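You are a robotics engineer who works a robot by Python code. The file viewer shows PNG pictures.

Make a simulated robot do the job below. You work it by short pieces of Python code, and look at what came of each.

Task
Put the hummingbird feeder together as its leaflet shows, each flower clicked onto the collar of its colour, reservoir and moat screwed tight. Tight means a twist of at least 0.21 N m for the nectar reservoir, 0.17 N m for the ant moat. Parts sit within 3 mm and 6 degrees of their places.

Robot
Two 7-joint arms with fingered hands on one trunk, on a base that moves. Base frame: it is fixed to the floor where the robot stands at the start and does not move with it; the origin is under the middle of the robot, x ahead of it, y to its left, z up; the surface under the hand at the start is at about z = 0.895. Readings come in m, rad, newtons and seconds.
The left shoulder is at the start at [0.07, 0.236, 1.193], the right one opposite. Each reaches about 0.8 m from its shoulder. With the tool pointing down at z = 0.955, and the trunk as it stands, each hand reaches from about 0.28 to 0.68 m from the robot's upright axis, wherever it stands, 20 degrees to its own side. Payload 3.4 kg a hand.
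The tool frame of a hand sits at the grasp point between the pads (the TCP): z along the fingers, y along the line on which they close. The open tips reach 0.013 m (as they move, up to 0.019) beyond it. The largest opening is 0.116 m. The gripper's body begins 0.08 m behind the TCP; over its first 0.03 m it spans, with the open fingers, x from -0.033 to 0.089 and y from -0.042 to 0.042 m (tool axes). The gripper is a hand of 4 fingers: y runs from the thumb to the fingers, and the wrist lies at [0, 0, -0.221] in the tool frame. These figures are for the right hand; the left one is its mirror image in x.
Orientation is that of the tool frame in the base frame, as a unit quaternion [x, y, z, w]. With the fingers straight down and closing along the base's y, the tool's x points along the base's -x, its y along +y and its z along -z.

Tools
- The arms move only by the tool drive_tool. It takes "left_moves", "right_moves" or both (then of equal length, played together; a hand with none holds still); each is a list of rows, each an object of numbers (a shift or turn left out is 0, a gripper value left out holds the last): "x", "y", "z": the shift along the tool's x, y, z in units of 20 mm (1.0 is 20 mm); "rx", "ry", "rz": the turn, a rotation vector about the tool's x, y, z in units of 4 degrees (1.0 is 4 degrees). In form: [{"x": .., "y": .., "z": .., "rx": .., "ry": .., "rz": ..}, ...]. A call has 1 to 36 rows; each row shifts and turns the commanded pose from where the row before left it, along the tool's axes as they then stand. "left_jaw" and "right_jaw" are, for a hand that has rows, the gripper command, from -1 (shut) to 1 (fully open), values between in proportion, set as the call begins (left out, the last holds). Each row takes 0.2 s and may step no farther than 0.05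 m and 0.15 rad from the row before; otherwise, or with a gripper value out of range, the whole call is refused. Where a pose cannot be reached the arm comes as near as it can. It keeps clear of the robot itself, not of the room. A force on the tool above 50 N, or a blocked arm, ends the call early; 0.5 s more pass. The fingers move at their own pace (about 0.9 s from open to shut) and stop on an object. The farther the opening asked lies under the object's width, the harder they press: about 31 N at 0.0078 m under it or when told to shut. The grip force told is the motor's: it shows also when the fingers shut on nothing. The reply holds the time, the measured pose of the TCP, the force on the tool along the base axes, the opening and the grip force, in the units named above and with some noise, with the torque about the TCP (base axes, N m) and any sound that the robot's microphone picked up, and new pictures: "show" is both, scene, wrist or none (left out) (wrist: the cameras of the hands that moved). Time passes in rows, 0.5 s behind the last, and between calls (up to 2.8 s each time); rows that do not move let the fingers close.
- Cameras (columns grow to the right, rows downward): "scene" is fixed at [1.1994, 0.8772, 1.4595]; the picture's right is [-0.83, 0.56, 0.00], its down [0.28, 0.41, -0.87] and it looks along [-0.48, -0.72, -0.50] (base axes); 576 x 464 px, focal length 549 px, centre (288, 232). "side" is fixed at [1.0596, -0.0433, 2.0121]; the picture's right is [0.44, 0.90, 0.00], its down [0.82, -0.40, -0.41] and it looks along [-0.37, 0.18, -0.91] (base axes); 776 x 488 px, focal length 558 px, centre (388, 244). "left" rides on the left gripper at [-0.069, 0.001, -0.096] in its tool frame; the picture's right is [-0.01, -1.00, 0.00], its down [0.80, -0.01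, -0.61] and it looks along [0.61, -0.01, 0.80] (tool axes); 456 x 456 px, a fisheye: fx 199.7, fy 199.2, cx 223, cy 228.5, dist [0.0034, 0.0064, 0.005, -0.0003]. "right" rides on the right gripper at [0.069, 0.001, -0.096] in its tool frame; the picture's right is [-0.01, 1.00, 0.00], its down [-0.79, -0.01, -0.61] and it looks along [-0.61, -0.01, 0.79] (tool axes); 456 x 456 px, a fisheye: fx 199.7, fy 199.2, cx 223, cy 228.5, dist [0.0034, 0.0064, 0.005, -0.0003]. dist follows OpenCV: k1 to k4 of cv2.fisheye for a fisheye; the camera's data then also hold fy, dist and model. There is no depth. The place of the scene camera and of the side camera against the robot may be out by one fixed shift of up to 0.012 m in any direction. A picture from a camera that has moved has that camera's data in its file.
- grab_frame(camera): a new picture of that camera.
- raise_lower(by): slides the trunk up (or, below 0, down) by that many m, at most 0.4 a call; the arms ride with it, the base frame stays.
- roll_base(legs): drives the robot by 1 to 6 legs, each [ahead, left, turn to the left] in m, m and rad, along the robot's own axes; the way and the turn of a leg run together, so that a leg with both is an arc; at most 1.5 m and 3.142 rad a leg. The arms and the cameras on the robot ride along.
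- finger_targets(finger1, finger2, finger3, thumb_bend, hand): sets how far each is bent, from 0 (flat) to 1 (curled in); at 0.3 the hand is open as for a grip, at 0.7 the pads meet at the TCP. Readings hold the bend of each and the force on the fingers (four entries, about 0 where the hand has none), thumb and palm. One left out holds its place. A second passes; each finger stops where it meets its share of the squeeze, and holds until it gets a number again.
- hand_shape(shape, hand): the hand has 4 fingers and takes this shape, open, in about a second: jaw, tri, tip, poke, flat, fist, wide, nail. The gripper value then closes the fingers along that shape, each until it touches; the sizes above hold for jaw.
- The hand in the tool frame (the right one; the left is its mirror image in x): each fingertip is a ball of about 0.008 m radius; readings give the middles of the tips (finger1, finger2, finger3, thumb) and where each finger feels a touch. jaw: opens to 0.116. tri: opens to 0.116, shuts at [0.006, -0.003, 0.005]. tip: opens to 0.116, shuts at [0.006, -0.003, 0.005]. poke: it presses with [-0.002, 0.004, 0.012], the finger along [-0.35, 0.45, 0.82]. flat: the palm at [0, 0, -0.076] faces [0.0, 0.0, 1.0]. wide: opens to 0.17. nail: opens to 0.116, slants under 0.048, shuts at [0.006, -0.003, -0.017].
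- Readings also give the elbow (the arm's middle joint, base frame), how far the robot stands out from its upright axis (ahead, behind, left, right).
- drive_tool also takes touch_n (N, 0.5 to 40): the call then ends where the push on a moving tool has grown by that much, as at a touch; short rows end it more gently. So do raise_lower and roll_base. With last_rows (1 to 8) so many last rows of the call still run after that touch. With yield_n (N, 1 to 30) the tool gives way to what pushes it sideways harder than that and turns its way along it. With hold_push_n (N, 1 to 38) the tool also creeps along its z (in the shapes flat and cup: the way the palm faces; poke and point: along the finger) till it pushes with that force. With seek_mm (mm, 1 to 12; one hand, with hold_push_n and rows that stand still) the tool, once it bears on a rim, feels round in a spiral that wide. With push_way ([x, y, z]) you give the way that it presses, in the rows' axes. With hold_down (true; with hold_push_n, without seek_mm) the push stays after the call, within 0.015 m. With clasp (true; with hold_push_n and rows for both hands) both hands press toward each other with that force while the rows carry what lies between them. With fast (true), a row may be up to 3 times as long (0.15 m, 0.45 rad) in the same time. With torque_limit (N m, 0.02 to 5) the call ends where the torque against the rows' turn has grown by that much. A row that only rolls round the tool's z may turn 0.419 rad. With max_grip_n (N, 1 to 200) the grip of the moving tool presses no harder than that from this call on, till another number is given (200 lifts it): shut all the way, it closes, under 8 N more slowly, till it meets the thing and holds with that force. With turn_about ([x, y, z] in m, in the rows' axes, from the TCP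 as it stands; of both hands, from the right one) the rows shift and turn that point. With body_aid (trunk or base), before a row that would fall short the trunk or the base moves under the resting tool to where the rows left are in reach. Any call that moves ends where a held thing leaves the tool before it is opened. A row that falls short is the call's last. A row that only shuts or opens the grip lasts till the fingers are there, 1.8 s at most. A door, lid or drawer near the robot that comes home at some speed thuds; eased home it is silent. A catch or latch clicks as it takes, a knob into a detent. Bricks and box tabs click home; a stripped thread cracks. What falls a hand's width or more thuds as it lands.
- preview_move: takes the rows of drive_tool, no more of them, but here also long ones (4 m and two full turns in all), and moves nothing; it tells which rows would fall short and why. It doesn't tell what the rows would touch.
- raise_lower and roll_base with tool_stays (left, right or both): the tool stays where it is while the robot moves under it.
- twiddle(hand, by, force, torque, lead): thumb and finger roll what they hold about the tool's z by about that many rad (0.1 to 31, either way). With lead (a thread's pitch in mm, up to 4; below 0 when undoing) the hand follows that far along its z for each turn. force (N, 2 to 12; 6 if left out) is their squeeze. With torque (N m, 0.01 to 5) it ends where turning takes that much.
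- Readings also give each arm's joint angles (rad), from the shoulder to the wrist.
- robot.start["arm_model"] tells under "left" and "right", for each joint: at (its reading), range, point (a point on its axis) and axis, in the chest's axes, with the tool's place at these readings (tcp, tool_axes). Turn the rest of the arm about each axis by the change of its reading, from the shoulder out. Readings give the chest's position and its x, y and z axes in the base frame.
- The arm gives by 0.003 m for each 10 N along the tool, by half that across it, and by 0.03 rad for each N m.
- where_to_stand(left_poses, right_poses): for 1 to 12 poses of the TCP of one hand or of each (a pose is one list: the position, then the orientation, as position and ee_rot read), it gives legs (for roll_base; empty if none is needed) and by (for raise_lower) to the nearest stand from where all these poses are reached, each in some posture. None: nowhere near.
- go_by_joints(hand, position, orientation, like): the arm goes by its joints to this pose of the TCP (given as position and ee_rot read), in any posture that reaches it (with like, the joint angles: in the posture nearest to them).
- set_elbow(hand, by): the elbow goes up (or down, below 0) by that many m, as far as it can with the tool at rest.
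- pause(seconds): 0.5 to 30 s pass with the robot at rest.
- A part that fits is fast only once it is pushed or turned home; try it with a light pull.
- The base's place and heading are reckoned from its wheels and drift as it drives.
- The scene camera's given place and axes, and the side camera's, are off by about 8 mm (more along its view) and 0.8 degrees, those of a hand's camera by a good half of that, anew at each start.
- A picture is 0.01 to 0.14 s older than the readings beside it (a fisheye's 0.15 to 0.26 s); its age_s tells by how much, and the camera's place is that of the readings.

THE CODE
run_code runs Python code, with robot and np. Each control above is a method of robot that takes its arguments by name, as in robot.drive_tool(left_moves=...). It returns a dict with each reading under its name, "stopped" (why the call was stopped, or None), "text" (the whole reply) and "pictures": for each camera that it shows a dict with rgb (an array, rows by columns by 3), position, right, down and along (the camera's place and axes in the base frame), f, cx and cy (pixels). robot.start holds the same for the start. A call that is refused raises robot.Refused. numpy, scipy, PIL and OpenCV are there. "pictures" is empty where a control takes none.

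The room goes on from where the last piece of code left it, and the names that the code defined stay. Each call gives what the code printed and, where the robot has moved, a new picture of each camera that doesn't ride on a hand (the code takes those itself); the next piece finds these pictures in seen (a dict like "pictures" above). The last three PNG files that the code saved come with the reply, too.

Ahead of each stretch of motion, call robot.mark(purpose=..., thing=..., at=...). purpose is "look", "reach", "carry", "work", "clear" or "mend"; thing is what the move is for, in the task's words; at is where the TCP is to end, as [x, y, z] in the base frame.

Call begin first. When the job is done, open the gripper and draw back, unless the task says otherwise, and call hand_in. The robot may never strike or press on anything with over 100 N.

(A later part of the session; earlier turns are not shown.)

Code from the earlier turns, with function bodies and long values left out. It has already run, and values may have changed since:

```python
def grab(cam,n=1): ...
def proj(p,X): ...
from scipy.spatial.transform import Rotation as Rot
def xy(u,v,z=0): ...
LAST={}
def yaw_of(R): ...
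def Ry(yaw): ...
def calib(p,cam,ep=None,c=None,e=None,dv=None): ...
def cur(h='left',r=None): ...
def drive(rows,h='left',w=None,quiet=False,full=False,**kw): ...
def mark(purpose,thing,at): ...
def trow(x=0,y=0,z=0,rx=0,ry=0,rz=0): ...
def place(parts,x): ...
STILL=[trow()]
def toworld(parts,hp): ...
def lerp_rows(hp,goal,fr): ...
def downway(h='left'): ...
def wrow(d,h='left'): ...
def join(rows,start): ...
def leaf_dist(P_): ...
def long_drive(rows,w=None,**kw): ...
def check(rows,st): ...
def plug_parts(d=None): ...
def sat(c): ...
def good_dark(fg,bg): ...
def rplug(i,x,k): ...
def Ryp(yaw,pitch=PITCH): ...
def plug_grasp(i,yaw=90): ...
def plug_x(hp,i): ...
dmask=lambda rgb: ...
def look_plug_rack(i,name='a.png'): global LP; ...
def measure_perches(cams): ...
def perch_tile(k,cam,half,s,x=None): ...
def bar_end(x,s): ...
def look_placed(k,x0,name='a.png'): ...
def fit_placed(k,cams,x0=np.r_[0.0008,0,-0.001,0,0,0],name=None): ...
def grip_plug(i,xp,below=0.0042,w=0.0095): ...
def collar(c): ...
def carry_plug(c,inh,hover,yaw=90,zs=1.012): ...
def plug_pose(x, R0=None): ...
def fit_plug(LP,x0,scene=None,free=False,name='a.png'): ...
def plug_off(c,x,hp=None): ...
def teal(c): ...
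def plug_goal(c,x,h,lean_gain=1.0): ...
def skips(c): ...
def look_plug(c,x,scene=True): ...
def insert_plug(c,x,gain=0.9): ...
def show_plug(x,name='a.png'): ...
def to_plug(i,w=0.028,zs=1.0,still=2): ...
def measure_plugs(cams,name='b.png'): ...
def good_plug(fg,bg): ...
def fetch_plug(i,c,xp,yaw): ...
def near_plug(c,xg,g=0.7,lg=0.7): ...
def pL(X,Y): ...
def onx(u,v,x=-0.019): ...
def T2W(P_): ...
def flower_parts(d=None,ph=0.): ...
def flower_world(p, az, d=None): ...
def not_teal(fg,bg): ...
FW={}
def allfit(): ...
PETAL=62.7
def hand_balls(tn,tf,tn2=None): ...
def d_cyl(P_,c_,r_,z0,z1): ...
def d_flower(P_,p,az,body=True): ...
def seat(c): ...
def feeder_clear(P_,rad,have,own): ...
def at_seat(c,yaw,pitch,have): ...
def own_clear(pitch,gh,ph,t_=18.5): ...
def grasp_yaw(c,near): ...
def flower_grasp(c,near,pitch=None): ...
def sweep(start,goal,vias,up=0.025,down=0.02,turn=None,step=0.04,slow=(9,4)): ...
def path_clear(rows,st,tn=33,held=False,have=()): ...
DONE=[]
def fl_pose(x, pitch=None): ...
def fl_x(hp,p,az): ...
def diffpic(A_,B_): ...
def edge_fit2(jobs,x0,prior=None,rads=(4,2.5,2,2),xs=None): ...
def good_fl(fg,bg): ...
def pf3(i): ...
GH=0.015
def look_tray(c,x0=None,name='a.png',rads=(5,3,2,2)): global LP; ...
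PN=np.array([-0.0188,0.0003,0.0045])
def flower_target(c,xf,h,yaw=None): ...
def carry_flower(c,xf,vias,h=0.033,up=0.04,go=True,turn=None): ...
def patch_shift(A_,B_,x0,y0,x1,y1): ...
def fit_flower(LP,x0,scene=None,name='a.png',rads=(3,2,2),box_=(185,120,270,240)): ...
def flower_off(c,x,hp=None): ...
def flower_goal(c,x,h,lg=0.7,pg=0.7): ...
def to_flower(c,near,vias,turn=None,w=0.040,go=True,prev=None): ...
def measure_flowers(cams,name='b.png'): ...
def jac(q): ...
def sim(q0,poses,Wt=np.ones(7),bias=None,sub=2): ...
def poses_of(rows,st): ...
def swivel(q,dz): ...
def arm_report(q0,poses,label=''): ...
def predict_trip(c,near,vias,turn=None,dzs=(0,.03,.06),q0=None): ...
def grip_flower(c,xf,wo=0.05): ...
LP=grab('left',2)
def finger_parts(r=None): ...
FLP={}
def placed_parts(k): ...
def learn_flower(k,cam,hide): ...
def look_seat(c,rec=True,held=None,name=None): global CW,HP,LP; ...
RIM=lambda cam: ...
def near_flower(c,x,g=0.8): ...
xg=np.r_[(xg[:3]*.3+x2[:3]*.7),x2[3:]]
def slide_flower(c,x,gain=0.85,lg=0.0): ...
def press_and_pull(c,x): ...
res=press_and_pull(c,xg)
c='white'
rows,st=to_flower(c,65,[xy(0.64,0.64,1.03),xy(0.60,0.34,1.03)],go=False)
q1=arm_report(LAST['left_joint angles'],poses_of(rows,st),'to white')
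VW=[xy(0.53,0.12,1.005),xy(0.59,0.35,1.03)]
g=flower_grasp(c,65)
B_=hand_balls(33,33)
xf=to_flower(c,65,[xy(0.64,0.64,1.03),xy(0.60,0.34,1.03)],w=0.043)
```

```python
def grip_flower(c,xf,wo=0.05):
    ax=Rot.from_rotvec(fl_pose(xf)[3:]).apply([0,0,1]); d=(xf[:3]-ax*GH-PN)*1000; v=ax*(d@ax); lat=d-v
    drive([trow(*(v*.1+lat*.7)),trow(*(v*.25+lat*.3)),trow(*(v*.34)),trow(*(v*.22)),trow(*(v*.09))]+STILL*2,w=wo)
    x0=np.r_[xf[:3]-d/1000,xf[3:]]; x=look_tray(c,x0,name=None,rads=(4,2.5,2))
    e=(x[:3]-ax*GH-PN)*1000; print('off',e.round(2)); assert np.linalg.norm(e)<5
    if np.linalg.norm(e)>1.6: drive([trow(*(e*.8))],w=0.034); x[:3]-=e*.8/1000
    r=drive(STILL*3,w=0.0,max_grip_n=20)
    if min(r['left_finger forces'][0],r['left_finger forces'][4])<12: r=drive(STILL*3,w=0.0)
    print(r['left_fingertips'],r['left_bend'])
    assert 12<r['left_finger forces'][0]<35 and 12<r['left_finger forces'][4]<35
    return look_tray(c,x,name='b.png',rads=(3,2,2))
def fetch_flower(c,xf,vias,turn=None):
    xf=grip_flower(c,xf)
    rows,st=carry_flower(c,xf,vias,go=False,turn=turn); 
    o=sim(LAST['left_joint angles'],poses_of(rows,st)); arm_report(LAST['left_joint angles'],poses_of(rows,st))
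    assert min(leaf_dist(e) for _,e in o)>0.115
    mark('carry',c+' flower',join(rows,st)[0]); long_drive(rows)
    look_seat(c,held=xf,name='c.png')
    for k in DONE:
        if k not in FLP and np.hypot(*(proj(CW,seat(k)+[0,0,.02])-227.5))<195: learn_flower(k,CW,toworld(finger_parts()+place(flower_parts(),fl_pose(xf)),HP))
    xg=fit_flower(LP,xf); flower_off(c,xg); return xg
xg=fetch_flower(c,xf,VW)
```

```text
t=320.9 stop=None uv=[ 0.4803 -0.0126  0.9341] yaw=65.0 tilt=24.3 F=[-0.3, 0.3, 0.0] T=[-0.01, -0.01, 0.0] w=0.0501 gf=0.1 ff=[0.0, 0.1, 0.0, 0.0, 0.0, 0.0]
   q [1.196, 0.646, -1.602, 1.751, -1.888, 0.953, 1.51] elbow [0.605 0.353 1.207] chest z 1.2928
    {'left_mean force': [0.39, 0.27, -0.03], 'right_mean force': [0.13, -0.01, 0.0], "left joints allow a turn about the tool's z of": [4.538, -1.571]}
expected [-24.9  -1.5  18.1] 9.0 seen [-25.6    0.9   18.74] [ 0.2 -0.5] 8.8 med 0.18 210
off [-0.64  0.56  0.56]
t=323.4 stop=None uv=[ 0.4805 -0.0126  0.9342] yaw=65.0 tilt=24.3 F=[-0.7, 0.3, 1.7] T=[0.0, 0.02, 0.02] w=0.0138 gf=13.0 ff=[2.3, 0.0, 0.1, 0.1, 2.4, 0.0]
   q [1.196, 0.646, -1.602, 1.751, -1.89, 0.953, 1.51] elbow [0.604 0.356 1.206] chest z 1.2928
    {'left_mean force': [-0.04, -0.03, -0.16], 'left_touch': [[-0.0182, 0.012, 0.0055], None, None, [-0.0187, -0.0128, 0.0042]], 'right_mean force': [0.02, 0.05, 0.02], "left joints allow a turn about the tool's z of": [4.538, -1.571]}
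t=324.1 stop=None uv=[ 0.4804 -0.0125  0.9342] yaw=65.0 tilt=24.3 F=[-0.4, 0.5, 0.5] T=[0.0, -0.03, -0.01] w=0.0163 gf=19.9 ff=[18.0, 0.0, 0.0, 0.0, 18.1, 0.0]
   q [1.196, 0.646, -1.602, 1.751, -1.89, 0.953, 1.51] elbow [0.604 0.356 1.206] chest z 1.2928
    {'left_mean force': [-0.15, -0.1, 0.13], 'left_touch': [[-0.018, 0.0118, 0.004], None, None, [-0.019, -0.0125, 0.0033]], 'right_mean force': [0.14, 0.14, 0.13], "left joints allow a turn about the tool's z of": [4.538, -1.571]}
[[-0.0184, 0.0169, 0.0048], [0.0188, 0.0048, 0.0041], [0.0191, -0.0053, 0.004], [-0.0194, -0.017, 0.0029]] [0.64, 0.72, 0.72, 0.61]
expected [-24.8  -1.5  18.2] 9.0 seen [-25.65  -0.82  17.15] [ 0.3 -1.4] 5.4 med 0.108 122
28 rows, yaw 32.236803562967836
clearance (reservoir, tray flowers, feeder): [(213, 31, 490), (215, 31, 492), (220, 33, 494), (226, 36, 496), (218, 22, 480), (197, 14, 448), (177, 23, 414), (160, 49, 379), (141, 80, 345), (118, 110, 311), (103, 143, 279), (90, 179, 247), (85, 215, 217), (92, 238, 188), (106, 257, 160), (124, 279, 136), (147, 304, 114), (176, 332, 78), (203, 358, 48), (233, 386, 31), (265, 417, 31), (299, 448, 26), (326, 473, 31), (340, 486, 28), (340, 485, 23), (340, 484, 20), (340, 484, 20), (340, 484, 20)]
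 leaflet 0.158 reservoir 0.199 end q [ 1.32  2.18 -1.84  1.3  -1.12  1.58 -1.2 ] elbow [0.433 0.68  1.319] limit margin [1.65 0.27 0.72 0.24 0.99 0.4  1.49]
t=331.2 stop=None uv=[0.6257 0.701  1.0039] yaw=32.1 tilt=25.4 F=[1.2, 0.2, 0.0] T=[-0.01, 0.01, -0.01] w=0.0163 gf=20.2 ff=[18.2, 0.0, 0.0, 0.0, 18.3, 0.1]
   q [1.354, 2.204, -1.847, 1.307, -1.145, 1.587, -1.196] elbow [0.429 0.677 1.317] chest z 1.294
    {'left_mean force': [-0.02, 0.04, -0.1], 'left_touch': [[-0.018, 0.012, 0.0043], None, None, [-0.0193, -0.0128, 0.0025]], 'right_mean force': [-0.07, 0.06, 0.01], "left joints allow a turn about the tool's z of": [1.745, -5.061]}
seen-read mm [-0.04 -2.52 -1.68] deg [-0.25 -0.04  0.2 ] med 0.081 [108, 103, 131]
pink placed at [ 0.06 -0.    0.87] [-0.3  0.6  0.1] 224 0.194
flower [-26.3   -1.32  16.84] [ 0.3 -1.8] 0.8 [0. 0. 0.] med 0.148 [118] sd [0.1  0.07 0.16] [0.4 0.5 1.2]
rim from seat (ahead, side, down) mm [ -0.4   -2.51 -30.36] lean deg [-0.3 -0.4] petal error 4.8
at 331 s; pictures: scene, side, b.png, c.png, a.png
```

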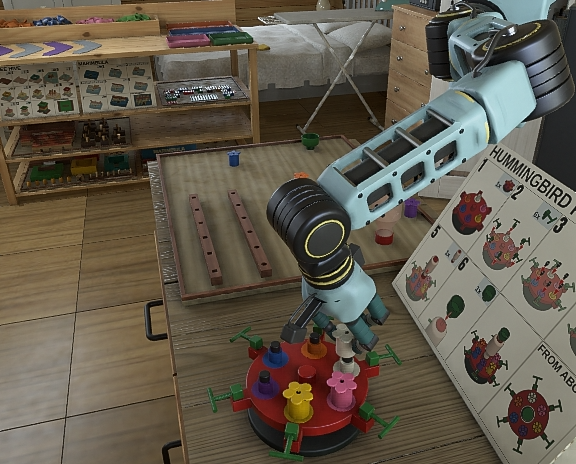

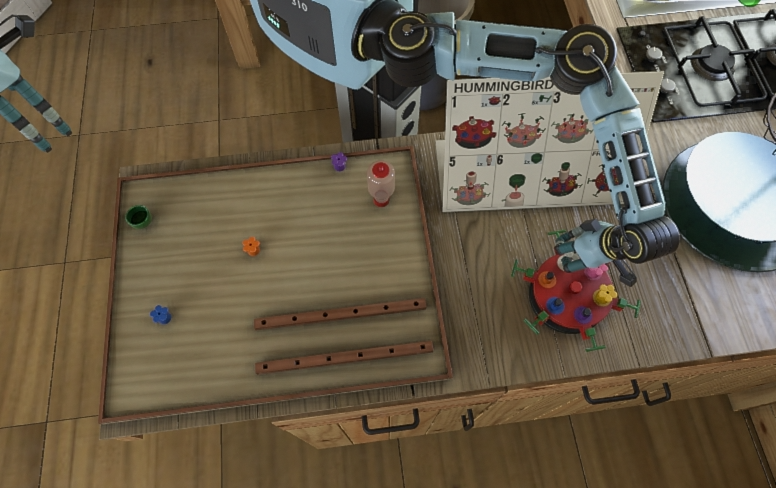

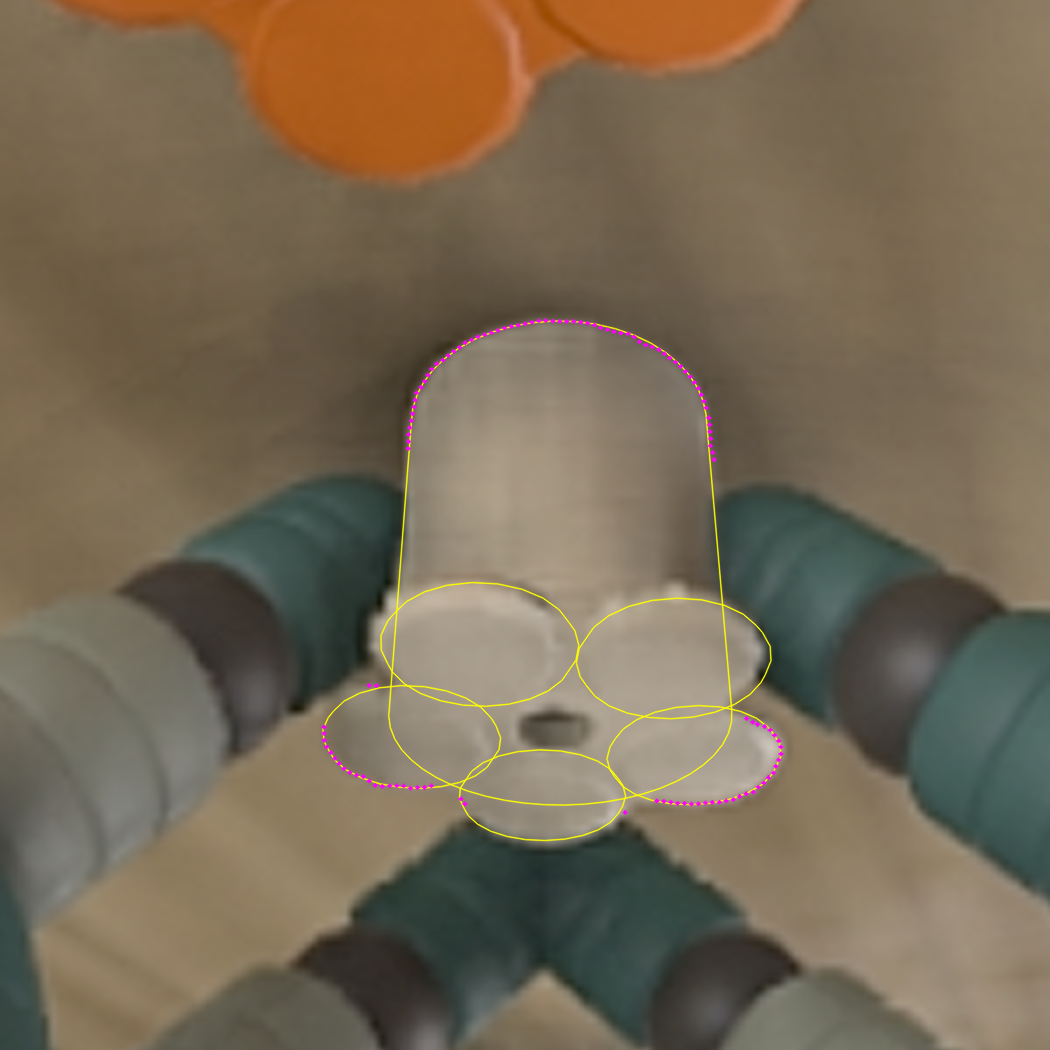

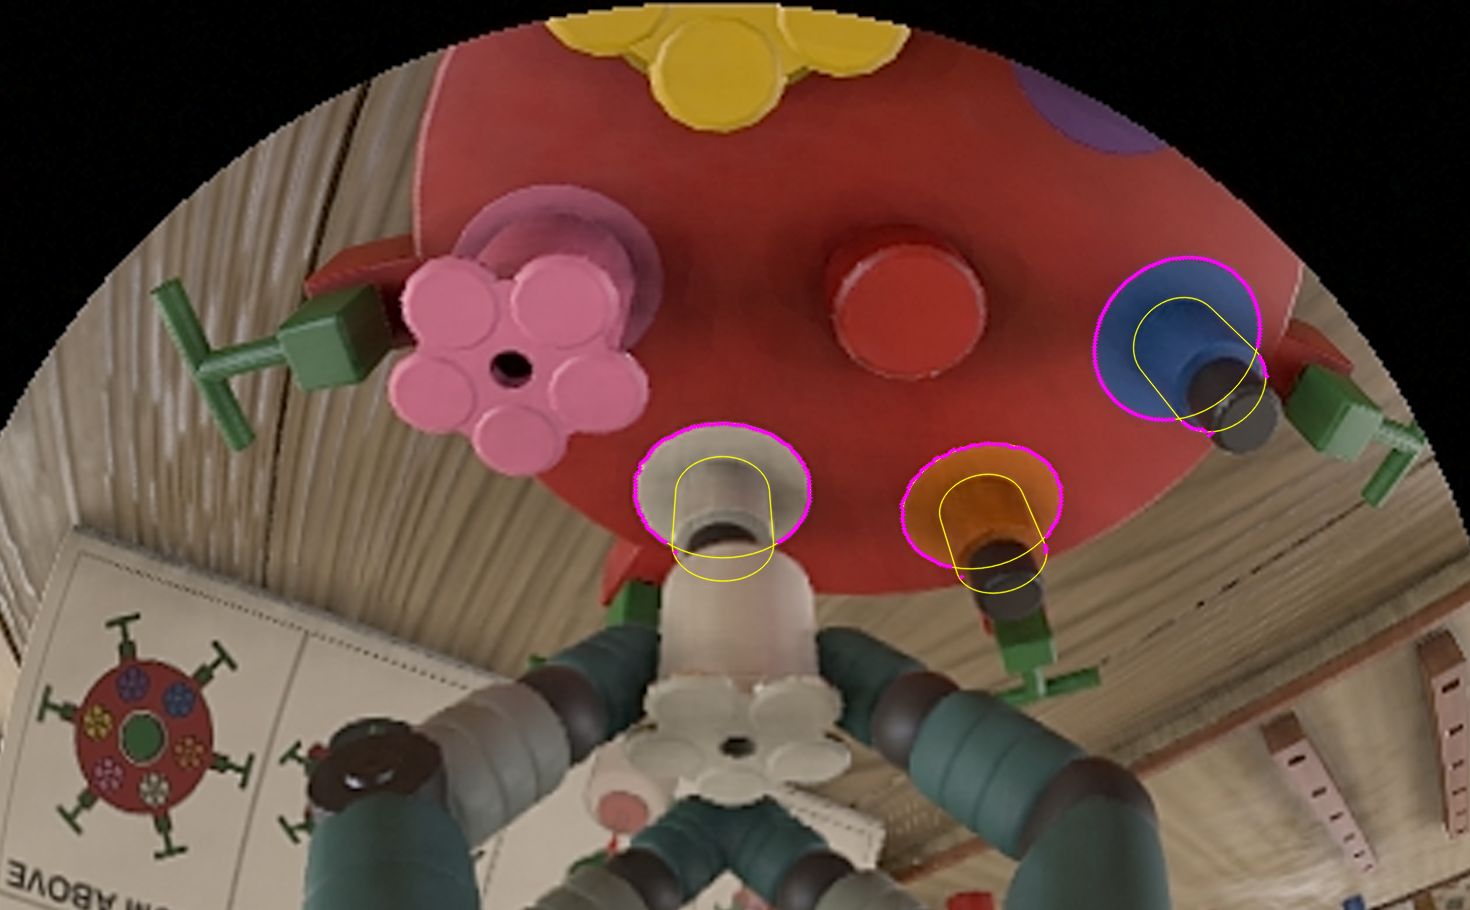

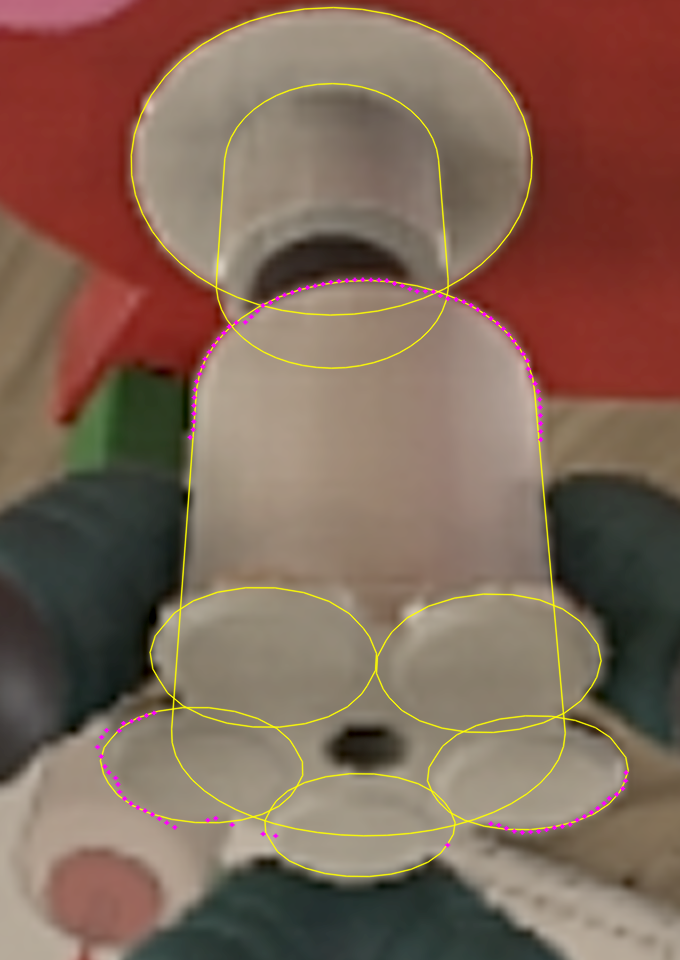

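```python
def near_flower(c,x,g=0.8):
    o=flower_off(c,x)[0]; goal=flower_goal(c,x,0.0195,pg=0.8); goal=(goal[0]+(1-g)*Ry(yaw_of(HP[1])).apply([o[0]/1000,o[1]/1000,0]),goal[1])
    drive(lerp_rows(HP,goal,[(.6,.05),(1,.2),(1,.55),(1,.85),(1,1)])+STILL*2); look_seat(c,held=x,name='b.png'); return flower_off(c,x)
o=near_flower(c,xg); x2=fit_flower(LP,xg,rads=(2,2)); o2=flower_off(c,x2)
```

```text
rim from seat (ahead, side, down) mm [ -0.4   -2.51 -30.36] lean deg [-0.3 -0.4] petal error 4.8
t=333.3 stop=None uv=[0.6244 0.7036 0.9934] yaw=28.6 tilt=25.7 F=[0.2, -0.3, -0.4] T=[-0.02, 0.01, -0.01] w=0.0163 gf=20.4 ff=[18.4, 0.1, 0.0, 0.0, 18.5, 0.0]
   q [1.356, 2.185, -1.88, 1.297, -1.159, 1.569, -1.255] elbow [0.434 0.677 1.308] chest z 1.294
    {'left_mean force': [0.21, -0.53, -0.08], 'left_touch': [[-0.0178, 0.0121, 0.0041], None, None, [-0.0193, -0.0131, 0.0026]], 'right_mean force': [0.18, -0.14, -0.05], "left joints allow a turn about the tool's z of": [1.745, -4.538]}
seen-read mm [-0.44 -2.09 -1.02] deg [-0.26 -0.11  0.2 ] med 0.105 [250, 100, 105, 140]
rim from seat (ahead, side, down) mm [ -0.2    0.11 -20.36] lean deg [-0.1 -0.3] petal error 1.2
flower [-26.4   -1.3   16.56] [ 0.5 -2. ] 1.0 [0. 0. 0.] med 0.178 [98] sd [0.11 0.07 0.19] [0.5 0.7 1.6]
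rim from seat (ahead, side, down) mm [ -0.42   0.13 -20.57] lean deg [-0.3 -0.6] petal error 1.0
at 333 s; pictures: scene, side, b.png, a.png
```

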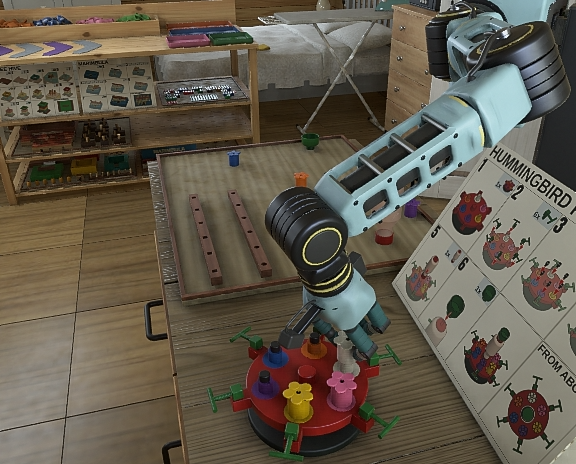

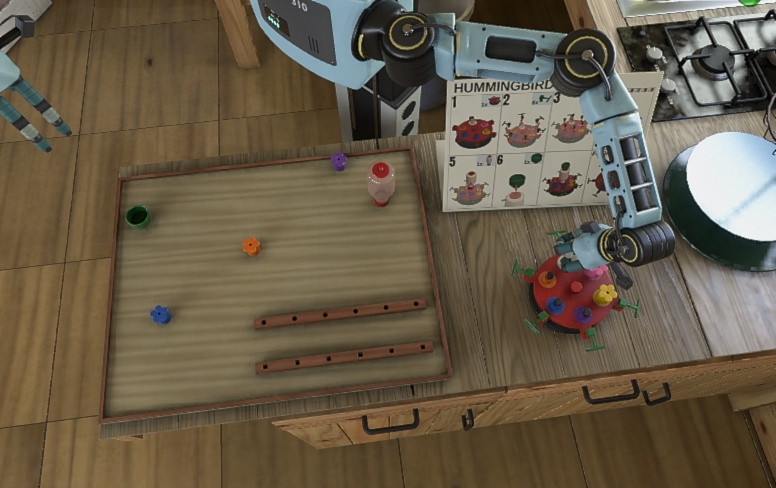

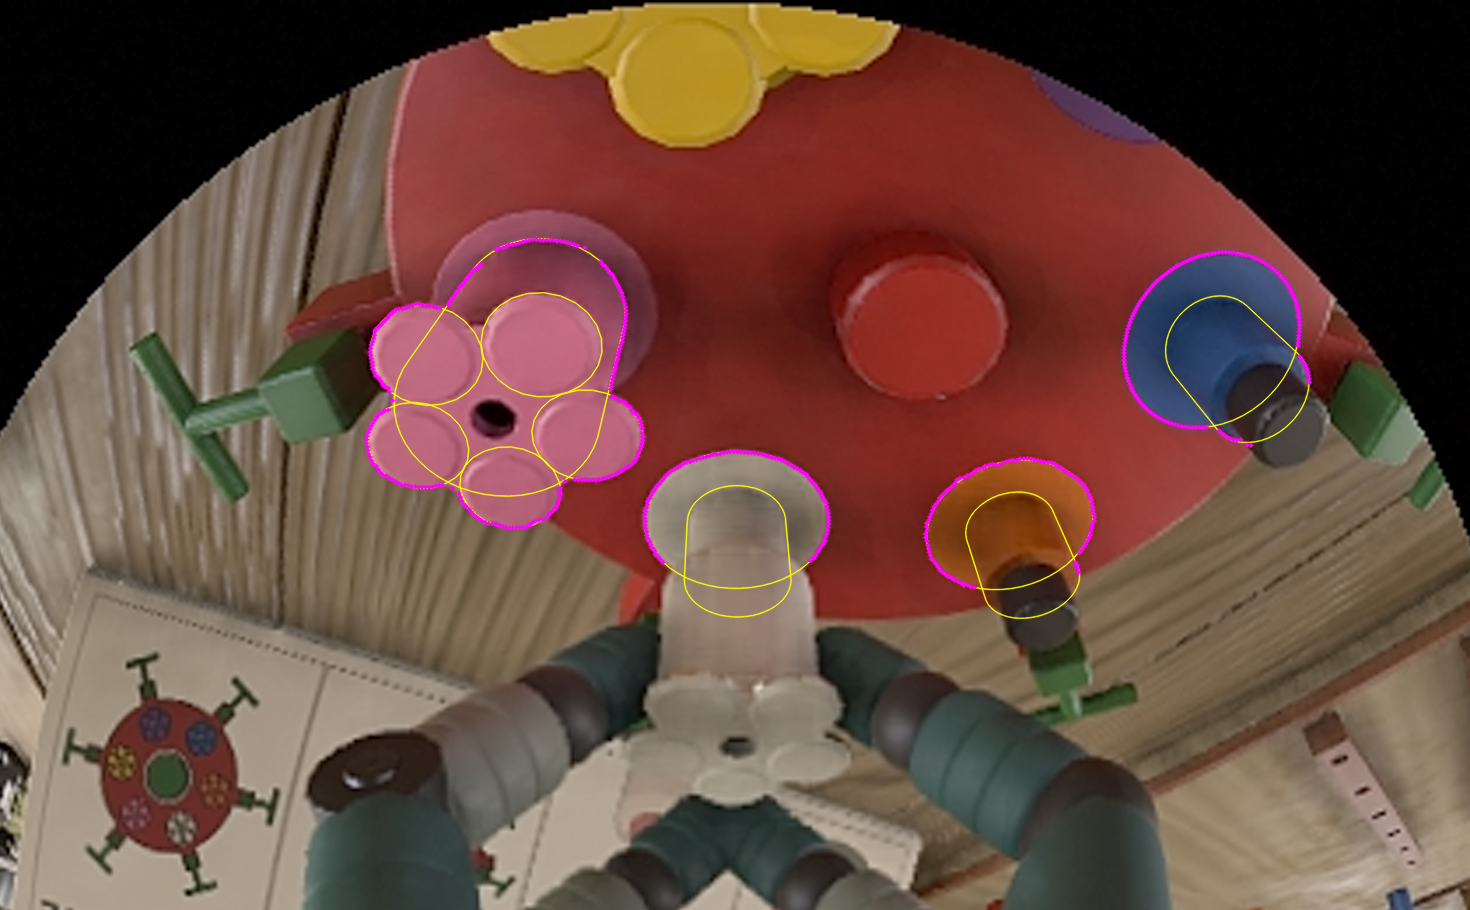

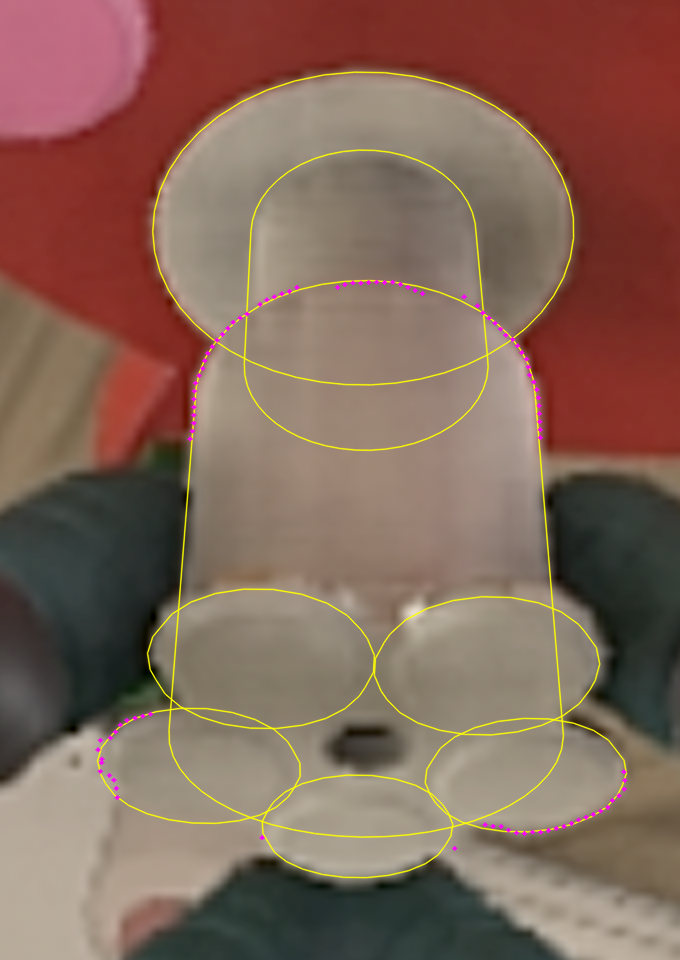

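```python
r,o=slide_flower(c,xg)
if o[0][2]>-4 and np.hypot(*o[0][:2])<1.6:
    res=press_and_pull(c,xg); print(res)
x2=fit_flower(LP,xg,rads=(2,2)); o2=flower_off(c,x2)
```

```text
t=336.1 stop=None uv=[0.6232 0.7034 0.9762] yaw=28.6 tilt=25.7 F=[0.0, -0.9, 0.3] T=[-0.01, -0.01, -0.02] w=0.0164 gf=19.8 ff=[17.8, 0.1, 0.0, 0.1, 19.3, 0.0]
   q [1.379, 2.157, -1.948, 1.267, -1.145, 1.524, -1.276] elbow [0.438 0.68  1.309] chest z 1.294
    {'left_touch': [[-0.0173, 0.0109, 0.0042], None, None, [-0.0184, -0.0137, 0.0037]], "left joints allow a turn about the tool's z of": [1.745, -4.538]}
seen-read mm [-0.23 -2.14 -1.21] deg [-0.3  -0.19  0.23] med 0.132 [298, 92, 110, 138]
rim from seat (ahead, side, down) mm [-0.21  0.91 -2.18] lean deg [-0.2 -0.4] petal error 1.2
t=337.8 stop=None uv=[0.6235 0.7032 0.9733] yaw=28.6 tilt=25.2 F=[1.5, -1.3, 10.9] T=[-0.03, -0.21, 0.0] w=0.0161 gf=20.1 ff=[19.0, 0.1, 0.0, 0.0, 20.1, 0.0]
   q [1.386, 2.152, -1.962, 1.258, -1.141, 1.511, -1.281] elbow [0.442 0.677 1.306] chest z 1.2925
    {'left_mean force': [0.12, -0.52, 9.27], 'left_touch': [[-0.0178, 0.011, 0.003], None, None, [-0.0191, -0.0145, 0.0042]], 'right_mean force': [0.07, -0.06, -0.21], "left joints allow a turn about the tool's z of": [1.745, -4.538], 'heard': 'snap'}
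snap: True
t=339.4 stop=None uv=[0.6245 0.703  0.9748] yaw=28.3 tilt=25.7 F=[-1.6, -0.7, -1.8] T=[-0.05, 0.04, 0.03] w=0.0157 gf=19.9 ff=[17.7, 0.1, 0.0, 0.0, 18.1, 0.0]
   q [1.375, 2.15, -1.95, 1.265, -1.143, 1.522, -1.278] elbow [0.438 0.678 1.306] chest z 1.293
    {'left_mean force': [-1.29, -0.94, -2.2], 'left_touch': [[-0.0184, 0.0113, 0.0026], None, None, [-0.0182, -0.0137, 0.0041]], 'right_mean force': [0.3, -0.15, 0.14], "left joints allow a turn about the tool's z of": [1.745, -4.538]}
seen-read mm [-0.4  -1.55 -1.65] deg [-0.21 -0.1   0.21] med 0.13 [303, 88, 111, 133]
rim from seat (ahead, side, down) mm [-0.25  0.72 -0.98] lean deg [-0.1 -0.1] petal error 0.8
-2.2
flower [-27.02  -1.95  16.1 ] [ 0.1 -4. ] 2.0 [0. 0. 0.] med 0.168 [121] sd [0.13 0.06 0.15] [0.3 0.4 0.9]
rim from seat (ahead, side, down) mm [-1.22  0.09 -1.34] lean deg [-2.3  0. ] petal error -0.3
at 339 s; pictures: scene, side, a.png
```

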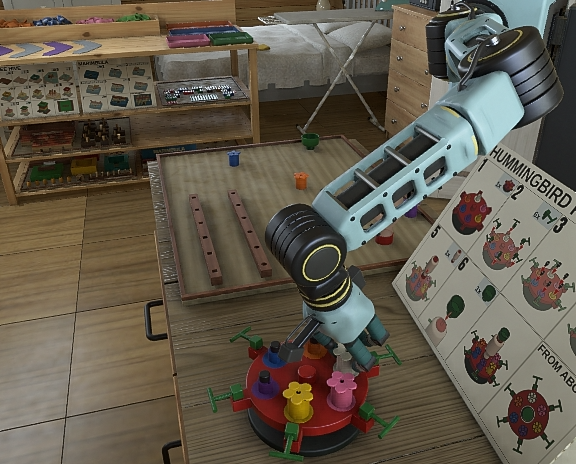

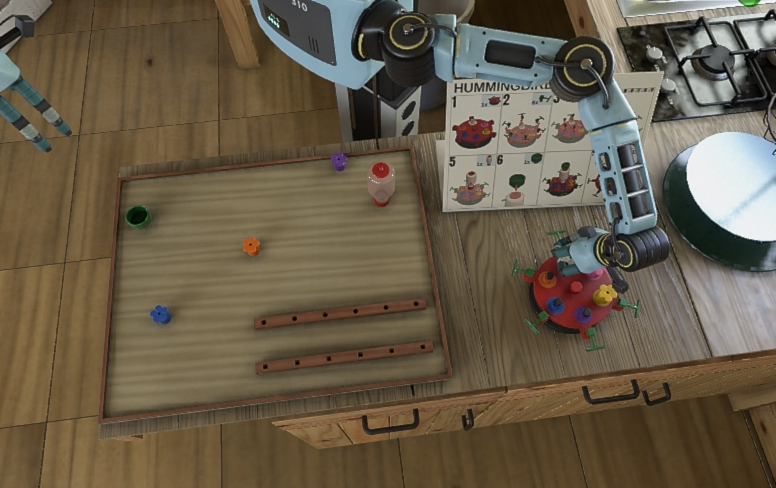

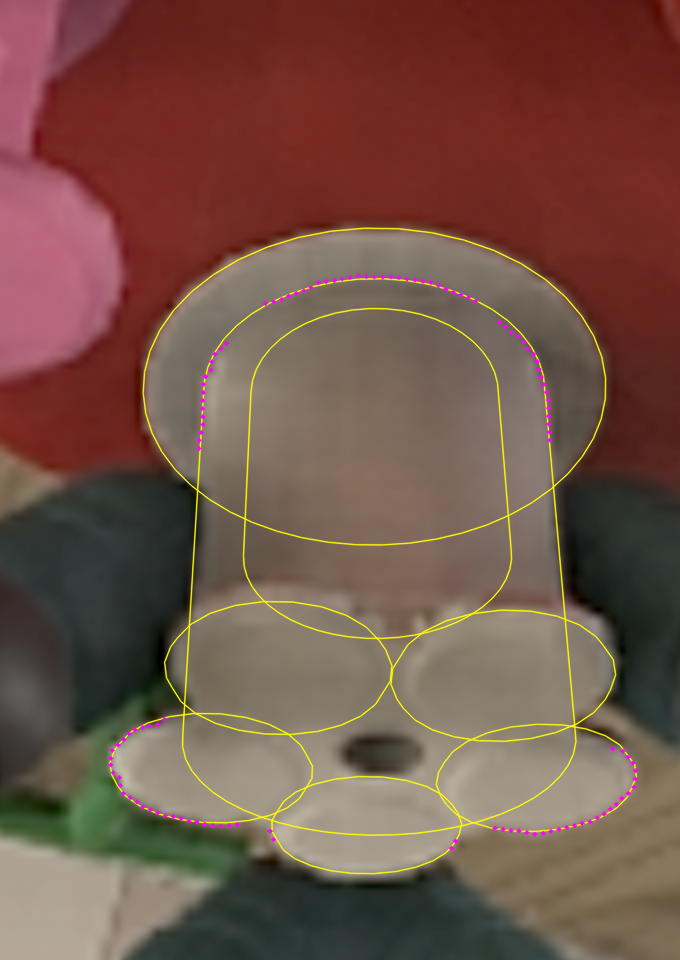

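```python
def release_room(ws=(.038,.040,.043,.046)):
    for w in ws:
        B_=hand_balls(w*500+8,w*500+8); own=min((d_flower(HP[0]+[0,0,dz]+HP[1].apply(B_[:,:3]),seat(c)+[0,0,.0008],PETAL)-B_[:,3]).min() for dz in np.arange(0,.03,.003))*1000
        print(w,'own',round(own,1),'others',min(feeder_clear(HP[0]+[0,0,dz]+HP[1].apply(B_[:,:3]),B_[:,3],DONE,c) for dz in(0,.005,.01,.015)))
release_room()
DONE.append('white'); c='orange'
VO=[xy(0.55,0.17,1.005),xy(0.61,0.35,1.03)]
for near in(58,130):
    rows,st=to_flower(c,near,[xy(0.625,0.60,1.03),xy(0.60,0.34,1.03)],go=False)
    q1=arm_report(LAST['left_joint angles'],poses_of(rows,st),'to orange')
    qs=predict_trip(c,near,VO,q0=q1,dzs=(0,))
```

```text
0.038 own -0.6 others (np.float64(5.5), 'orange')
0.04 own 0.3 others (np.float64(4.8), 'orange')
0.043 own 1.8 others (np.float64(3.7), 'orange')
0.046 own 3.3 others (np.float64(2.8), 'orange')
30 rows; yaw 58.2
clearance (reservoir, tray flowers, feeder): [(335, 476, 4), (335, 476, 4), (335, 477, 2), (335, 478, -1), (335, 479, 5), (335, 480, 11), (322, 468, 15), (295, 444, 27), (266, 418, 47), (237, 392, 49), (211, 366, 53), (189, 343, 74), (160, 317, 105), (136, 292, 135), (116, 269, 163), (103, 248, 188), (93, 223, 216), (90, 188, 244), (97, 154, 272), (109, 120, 302), (125, 90, 333), (148, 66, 365), (171, 46, 398), (185, 32, 423), (192, 27, 435), (191, 21, 434), (189, 16, 433), (187, 13, 432), (187, 13, 432), (187, 13, 432)]
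to orange leaflet 0.156 reservoir 0.214 end q [ 1.23  0.89 -1.57  1.94 -1.75  1.    1.29] elbow [0.618 0.419 1.229] limit margin [1.59 0.32 0.61 0.29 1.11 0.41 1.7 ]
orange elbow+0 leaflet 0.144 reservoir 0.197 end q [ 1.48  2.36 -1.94  1.53 -1.02  1.14 -0.09] elbow [0.382 0.692 1.299] limit margin [1.49 0.12 0.62 0.16 1.06 0.78 1.7 ]
30 rows; yaw 130.2
clearance (reservoir, tray flowers, feeder): [(335, 476, 4), (335, 476, 4), (335, 477, 2), (335, 478, -1), (335, 479, 5), (335, 480, 11), (322, 469, 15), (297, 446, 28), (270, 422, 48), (244, 398, 52), (211, 366, 58), (180, 336, 80), (151, 308, 111), (123, 283, 133), (101, 262, 152), (89, 245, 178), (81, 227, 207), (81, 189, 238), (85, 153, 272), (75, 118, 307), (79, 86, 345), (96, 63, 383), (125, 40, 423), (150, 30, 454), (164, 27, 469), (164, 21, 468), (164, 16, 467), (164, 13, 467), (164, 13, 467), (164, 13, 467)]
to orange leaflet 0.156 reservoir 0.175 end q [ 1.06  0.75 -1.45  2.09 -2.41  1.43  2.87] elbow [0.604 0.392 1.189] limit margin [1.59 0.25 0.61 0.05 0.45 0.41 0.13]
orange elbow+0 leaflet 0.149 reservoir 0.159 end q [ 1.41  2.34 -1.94  1.53 -0.95  1.1  -0.13] elbow [0.389 0.69  1.311] limit margin [ 1.56  0.08  0.62 -0.07  0.38  0.56  0.12]
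at 339 s; pictures: scene, side
```

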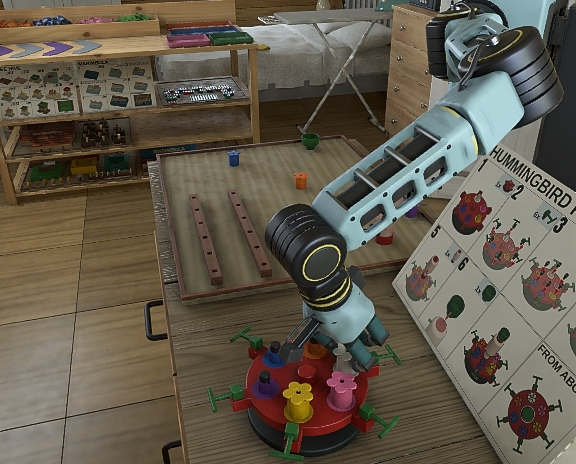

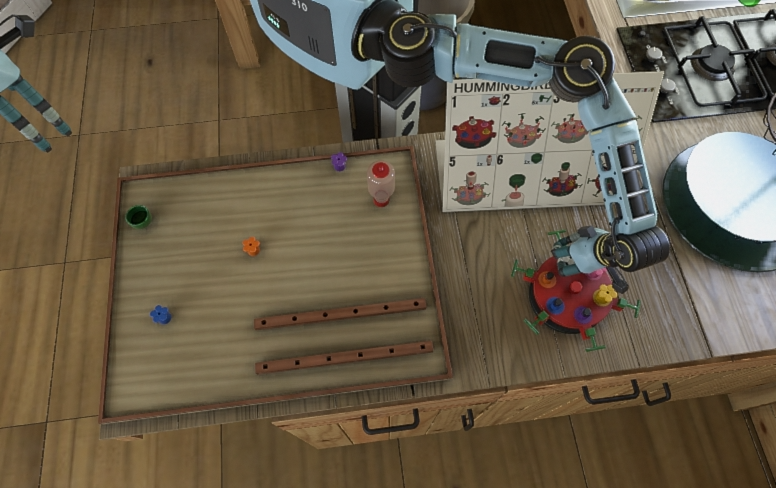

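```python
xf=to_flower(c,58,[xy(0.625,0.60,1.03),xy(0.60,0.34,1.03)],w=0.045)
measure_flowers([calib(grab('scene',6),'scene'),calib(grab('side',6),'side')])
```

```text
30 rows; yaw 58.2
clearance (reservoir, tray flowers, feeder): [(334, 475, 5), (334, 475, 5), (334, 476, 4), (334, 477, 2), (334, 478, 6), (334, 479, 12), (321, 467, 15), (294, 444, 26), (265, 418, 47), (237, 391, 49), (211, 366, 53), (189, 343, 73), (160, 317, 104), (135, 292, 135), (115, 268, 163), (102, 247, 188), (91, 222, 216), (88, 187, 244), (96, 153, 272), (107, 120, 302), (123, 90, 333), (147, 66, 365), (171, 46, 398), (185, 33, 423), (192, 28, 435), (191, 22, 434), (189, 17, 433), (187, 14, 432), (187, 14, 432), (187, 14, 432)]
t=346.4 stop=None uv=[0.5044 0.0512 0.9674] yaw=58.1 tilt=24.0 F=[-0.5, 0.8, -0.4] T=[0.0, 0.02, -0.01] w=0.0437 gf=0.0 ff=[0.1, 0.1, 0.0, 0.1, 0.0, 0.1]
   q [1.237, 0.901, -1.574, 1.962, -1.758, 1.002, 1.302] elbow [0.617 0.42  1.227] chest z 1.2913
    {'left_mean force': [0.03, 0.58, -0.34], 'right_mean force': [0.37, 0.15, 0.05], "left joints allow a turn about the tool's z of": [4.189, -1.745]}
expected [-38.8   1.2  48.8] 71.8 seen [-38.32   3.23  49.41] [0.1 0.1] 0.9 med 0.069 173
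yellow off mm [ 0.16 -0.15  1.38] deg [-0.5 -0.6 -0.6] [96, 49]
pink off mm [0.24 0.36 1.38] deg [-0.1 -0.   0. ] [90, 39]
white off mm [ 0.28 -0.15  1.26] deg [-0.6 -0.6  0.2] [67, 43]
at 346 s; pictures: scene, side, a.png, b.png
```

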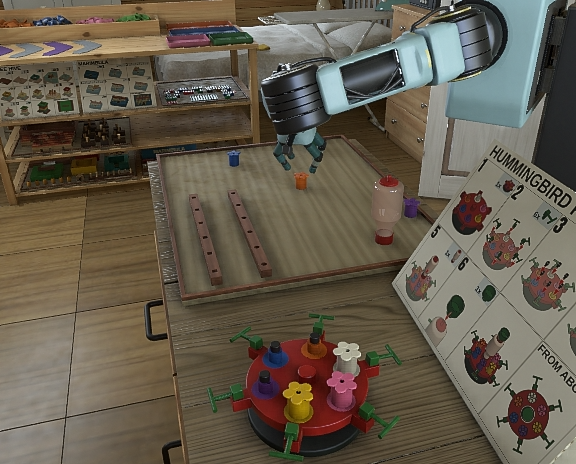

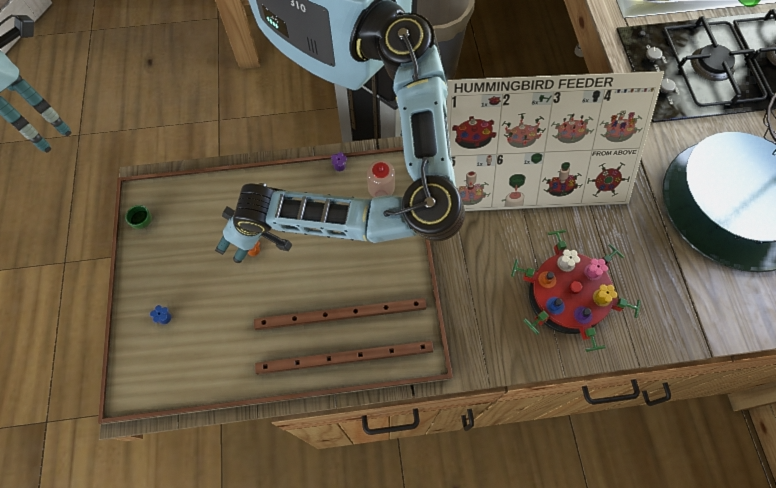

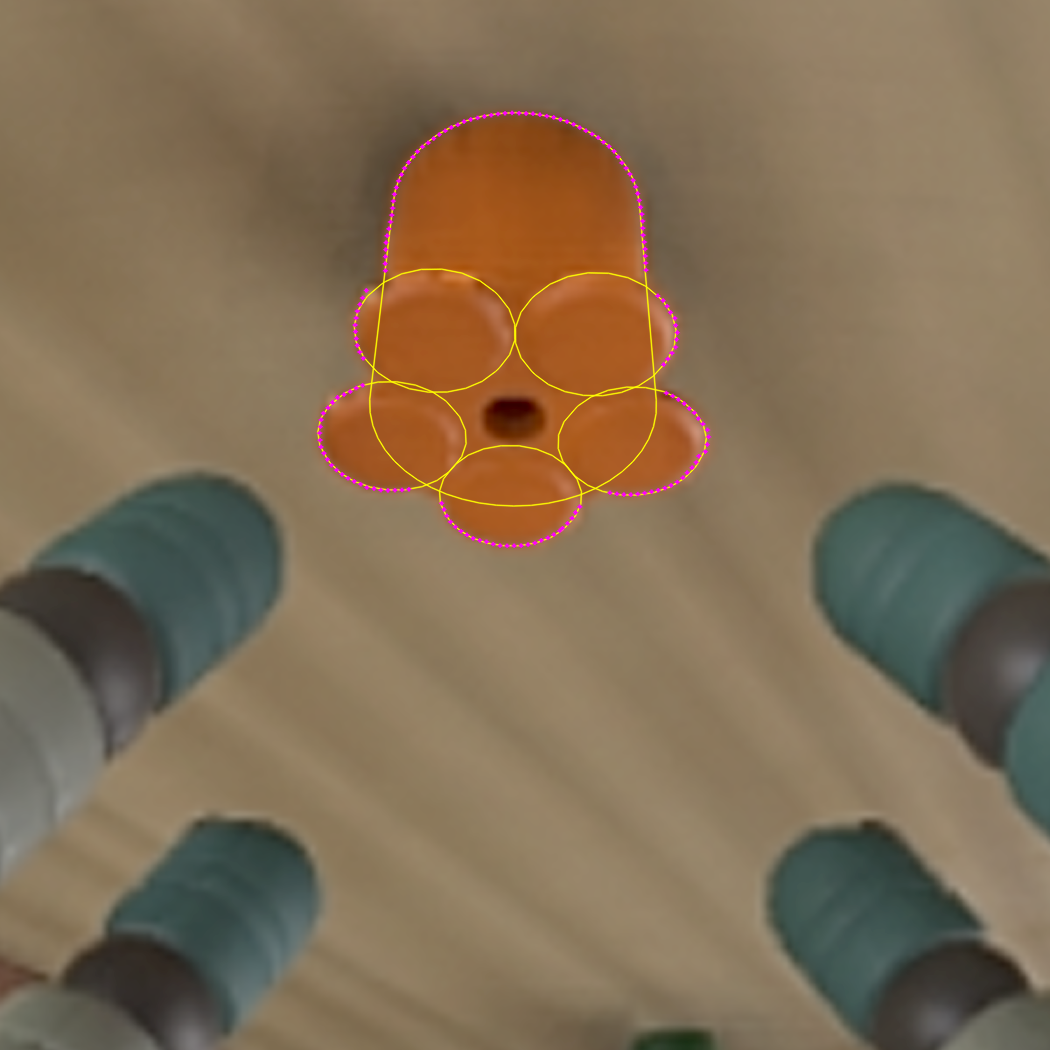

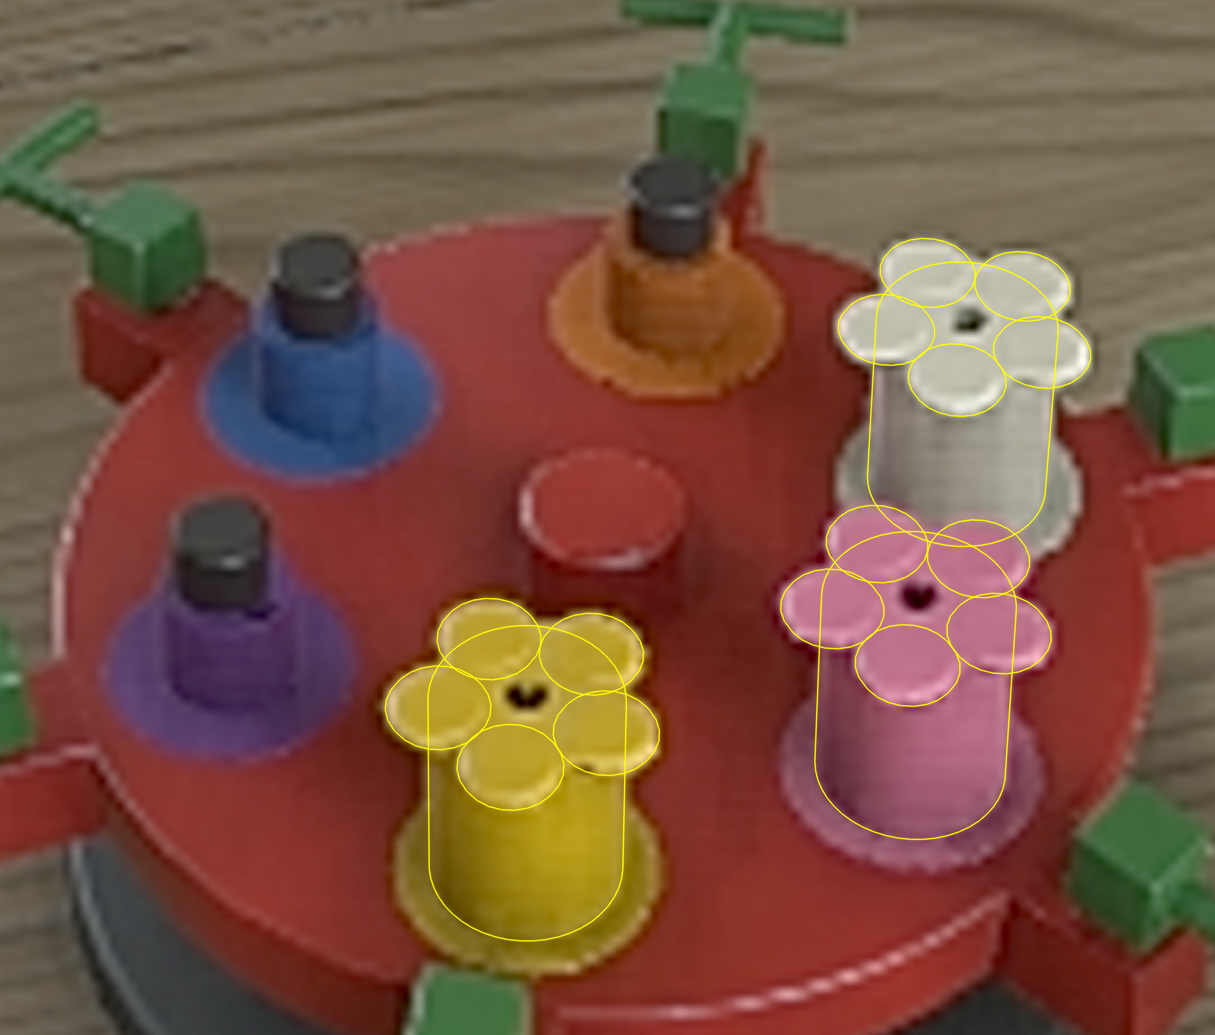

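```python
xg=fetch_flower(c,xf,VO)
```

```text
t=347.9 stop=None uv=[0.5024 0.0525 0.932 ] yaw=58.1 tilt=24.0 F=[0.8, 0.1, -0.4] T=[0.0, 0.02, -0.03] w=0.049 gf=0.2 ff=[0.0, 0.0, 0.0, 0.2, 0.0, 0.1]
   q [1.173, 0.878, -1.604, 1.915, -1.817, 0.939, 1.29] elbow [0.616 0.414 1.214] chest z 1.2913
    {'left_mean force': [-0.06, 0.42, -0.21], 'right_mean force': [-0.2, 0.02, -0.45], "left joints allow a turn about the tool's z of": [4.363, -1.745]}
expected [-24.2  -1.5  16.4] 71.9 seen [-23.57   0.3   18.49] [ 0.2 -0. ] 0.3 med 0.082 215
off [1.31 0.02 0.28]
t=350.0 stop=None uv=[0.5023 0.0526 0.932 ] yaw=58.1 tilt=24.0 F=[-0.5, 0.0, -0.8] T=[0.02, 0.0, -0.02] w=0.014 gf=2.9 ff=[0.7, 0.1, 0.1, 0.0, 0.7, 0.0]
   q [1.173, 0.878, -1.604, 1.915, -1.817, 0.939, 1.29] elbow [0.616 0.414 1.214] chest z 1.2913
    {'left_mean force': [-0.06, 0.13, 0.03], 'left_touch': [[-0.0189, 0.0136, 0.0045], None, None, [-0.0179, -0.0112, 0.0055]], 'right_mean force': [-0.06, 0.08, -0.06], "left joints allow a turn about the tool's z of": [4.363, -1.745]}
t=350.7 stop=None uv=[0.5023 0.0526 0.9319] yaw=58.1 tilt=24.0 F=[0.0, 0.0, 0.0] T=[-0.02, -0.01, -0.03] w=0.0131 gf=20.0 ff=[20.2, 0.1, 0.0, 0.1, 20.2, 0.0]
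   q [1.173, 0.878, -1.604, 1.915, -1.817, 0.939, 1.29] elbow [0.616 0.414 1.214] chest z 1.2913
    {'left_mean force': [-0.14, 0.07, -0.14], 'left_touch': [[-0.0194, 0.0142, 0.0039], None, None, [-0.0185, -0.0111, 0.0043]], 'right_mean force': [0.03, 0.01, 0.07], "left joints allow a turn about the tool's z of": [4.363, -1.745]}
[[-0.0189, 0.0193, 0.0046], [0.0197, 0.0053, 0.0045], [0.019, -0.005, 0.0038], [-0.0177, -0.0163, 0.0037]] [0.63, 0.72, 0.72, 0.63]
expected [-24.1  -1.6  16.3] 71.9 seen [-23.32   0.67  16.03] [2.1 1.1] 70.5 med 0.125 126
26 rows, yaw 98.08991993271017
clearance (reservoir, tray flowers, feeder): [(173, 155, 429), (176, 157, 429), (181, 161, 431), (188, 167, 433), (181, 177, 417), (161, 197, 386), (144, 196, 353), (127, 199, 319), (111, 205, 286), (99, 215, 255), (95, 227, 224), (98, 242, 195), (104, 259, 167), (116, 278, 141), (135, 300, 119), (158, 323, 105), (185, 349, 75), (214, 376, 46), (244, 405, 29), (277, 435, 25), (302, 459, 25), (315, 470, 27), (315, 468, 24), (315, 467, 21), (315, 467, 21), (315, 467, 21)]
 leaflet 0.148 reservoir 0.197 end q [ 1.41  2.35 -1.83  1.53 -1.01  1.24 -0.07] elbow [0.388 0.69  1.312] limit margin [1.56 0.16 0.73 0.17 1.07 0.74 1.7 ]
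t=356.0 stop=None uv=[0.6703 0.6492 1.0031] yaw=98.5 tilt=23.2 F=[0.3, 0.3, 0.6] T=[0.03, -0.03, 0.02] w=0.013 gf=19.7 ff=[18.5, 0.1, 0.0, 0.0, 18.5, 0.0]
   q [1.435, 2.388, -1.833, 1.546, -1.031, 1.251, -0.063] elbow [0.379 0.689 1.312] chest z 1.2929
    {'left_mean force': [0.45, 0.1, -0.12], 'left_touch': [[-0.0181, 0.0139, 0.0038], None, None, [-0.0179, -0.0113, 0.0039]], 'right_mean force': [-0.07, -0.42, 0.01], "left joints allow a turn about the tool's z of": [2.967, -4.189]}
seen-read mm [-1.45 -2.71  0.7 ] deg [ 0.1  -0.04  0.03] med 0.049 [121, 103, 72]
white placed at [ 0.25 -0.14  1.31] [-0.1  0.1  0.7] 215 0.146
flower [-23.6    0.69  15.83] [1.4 0.5] 0.9 [0. 0. 0.] med 0.115 [125] sd [0.08 0.05 0.12] [0.1 0.3 0.3]
rim from seat (ahead, side, down) mm [ -2.11   3.43 -34.01] lean deg [-0.5  0.6] petal error -1.9
at 356 s; pictures: scene, side, b.png, c.png, a.png
```

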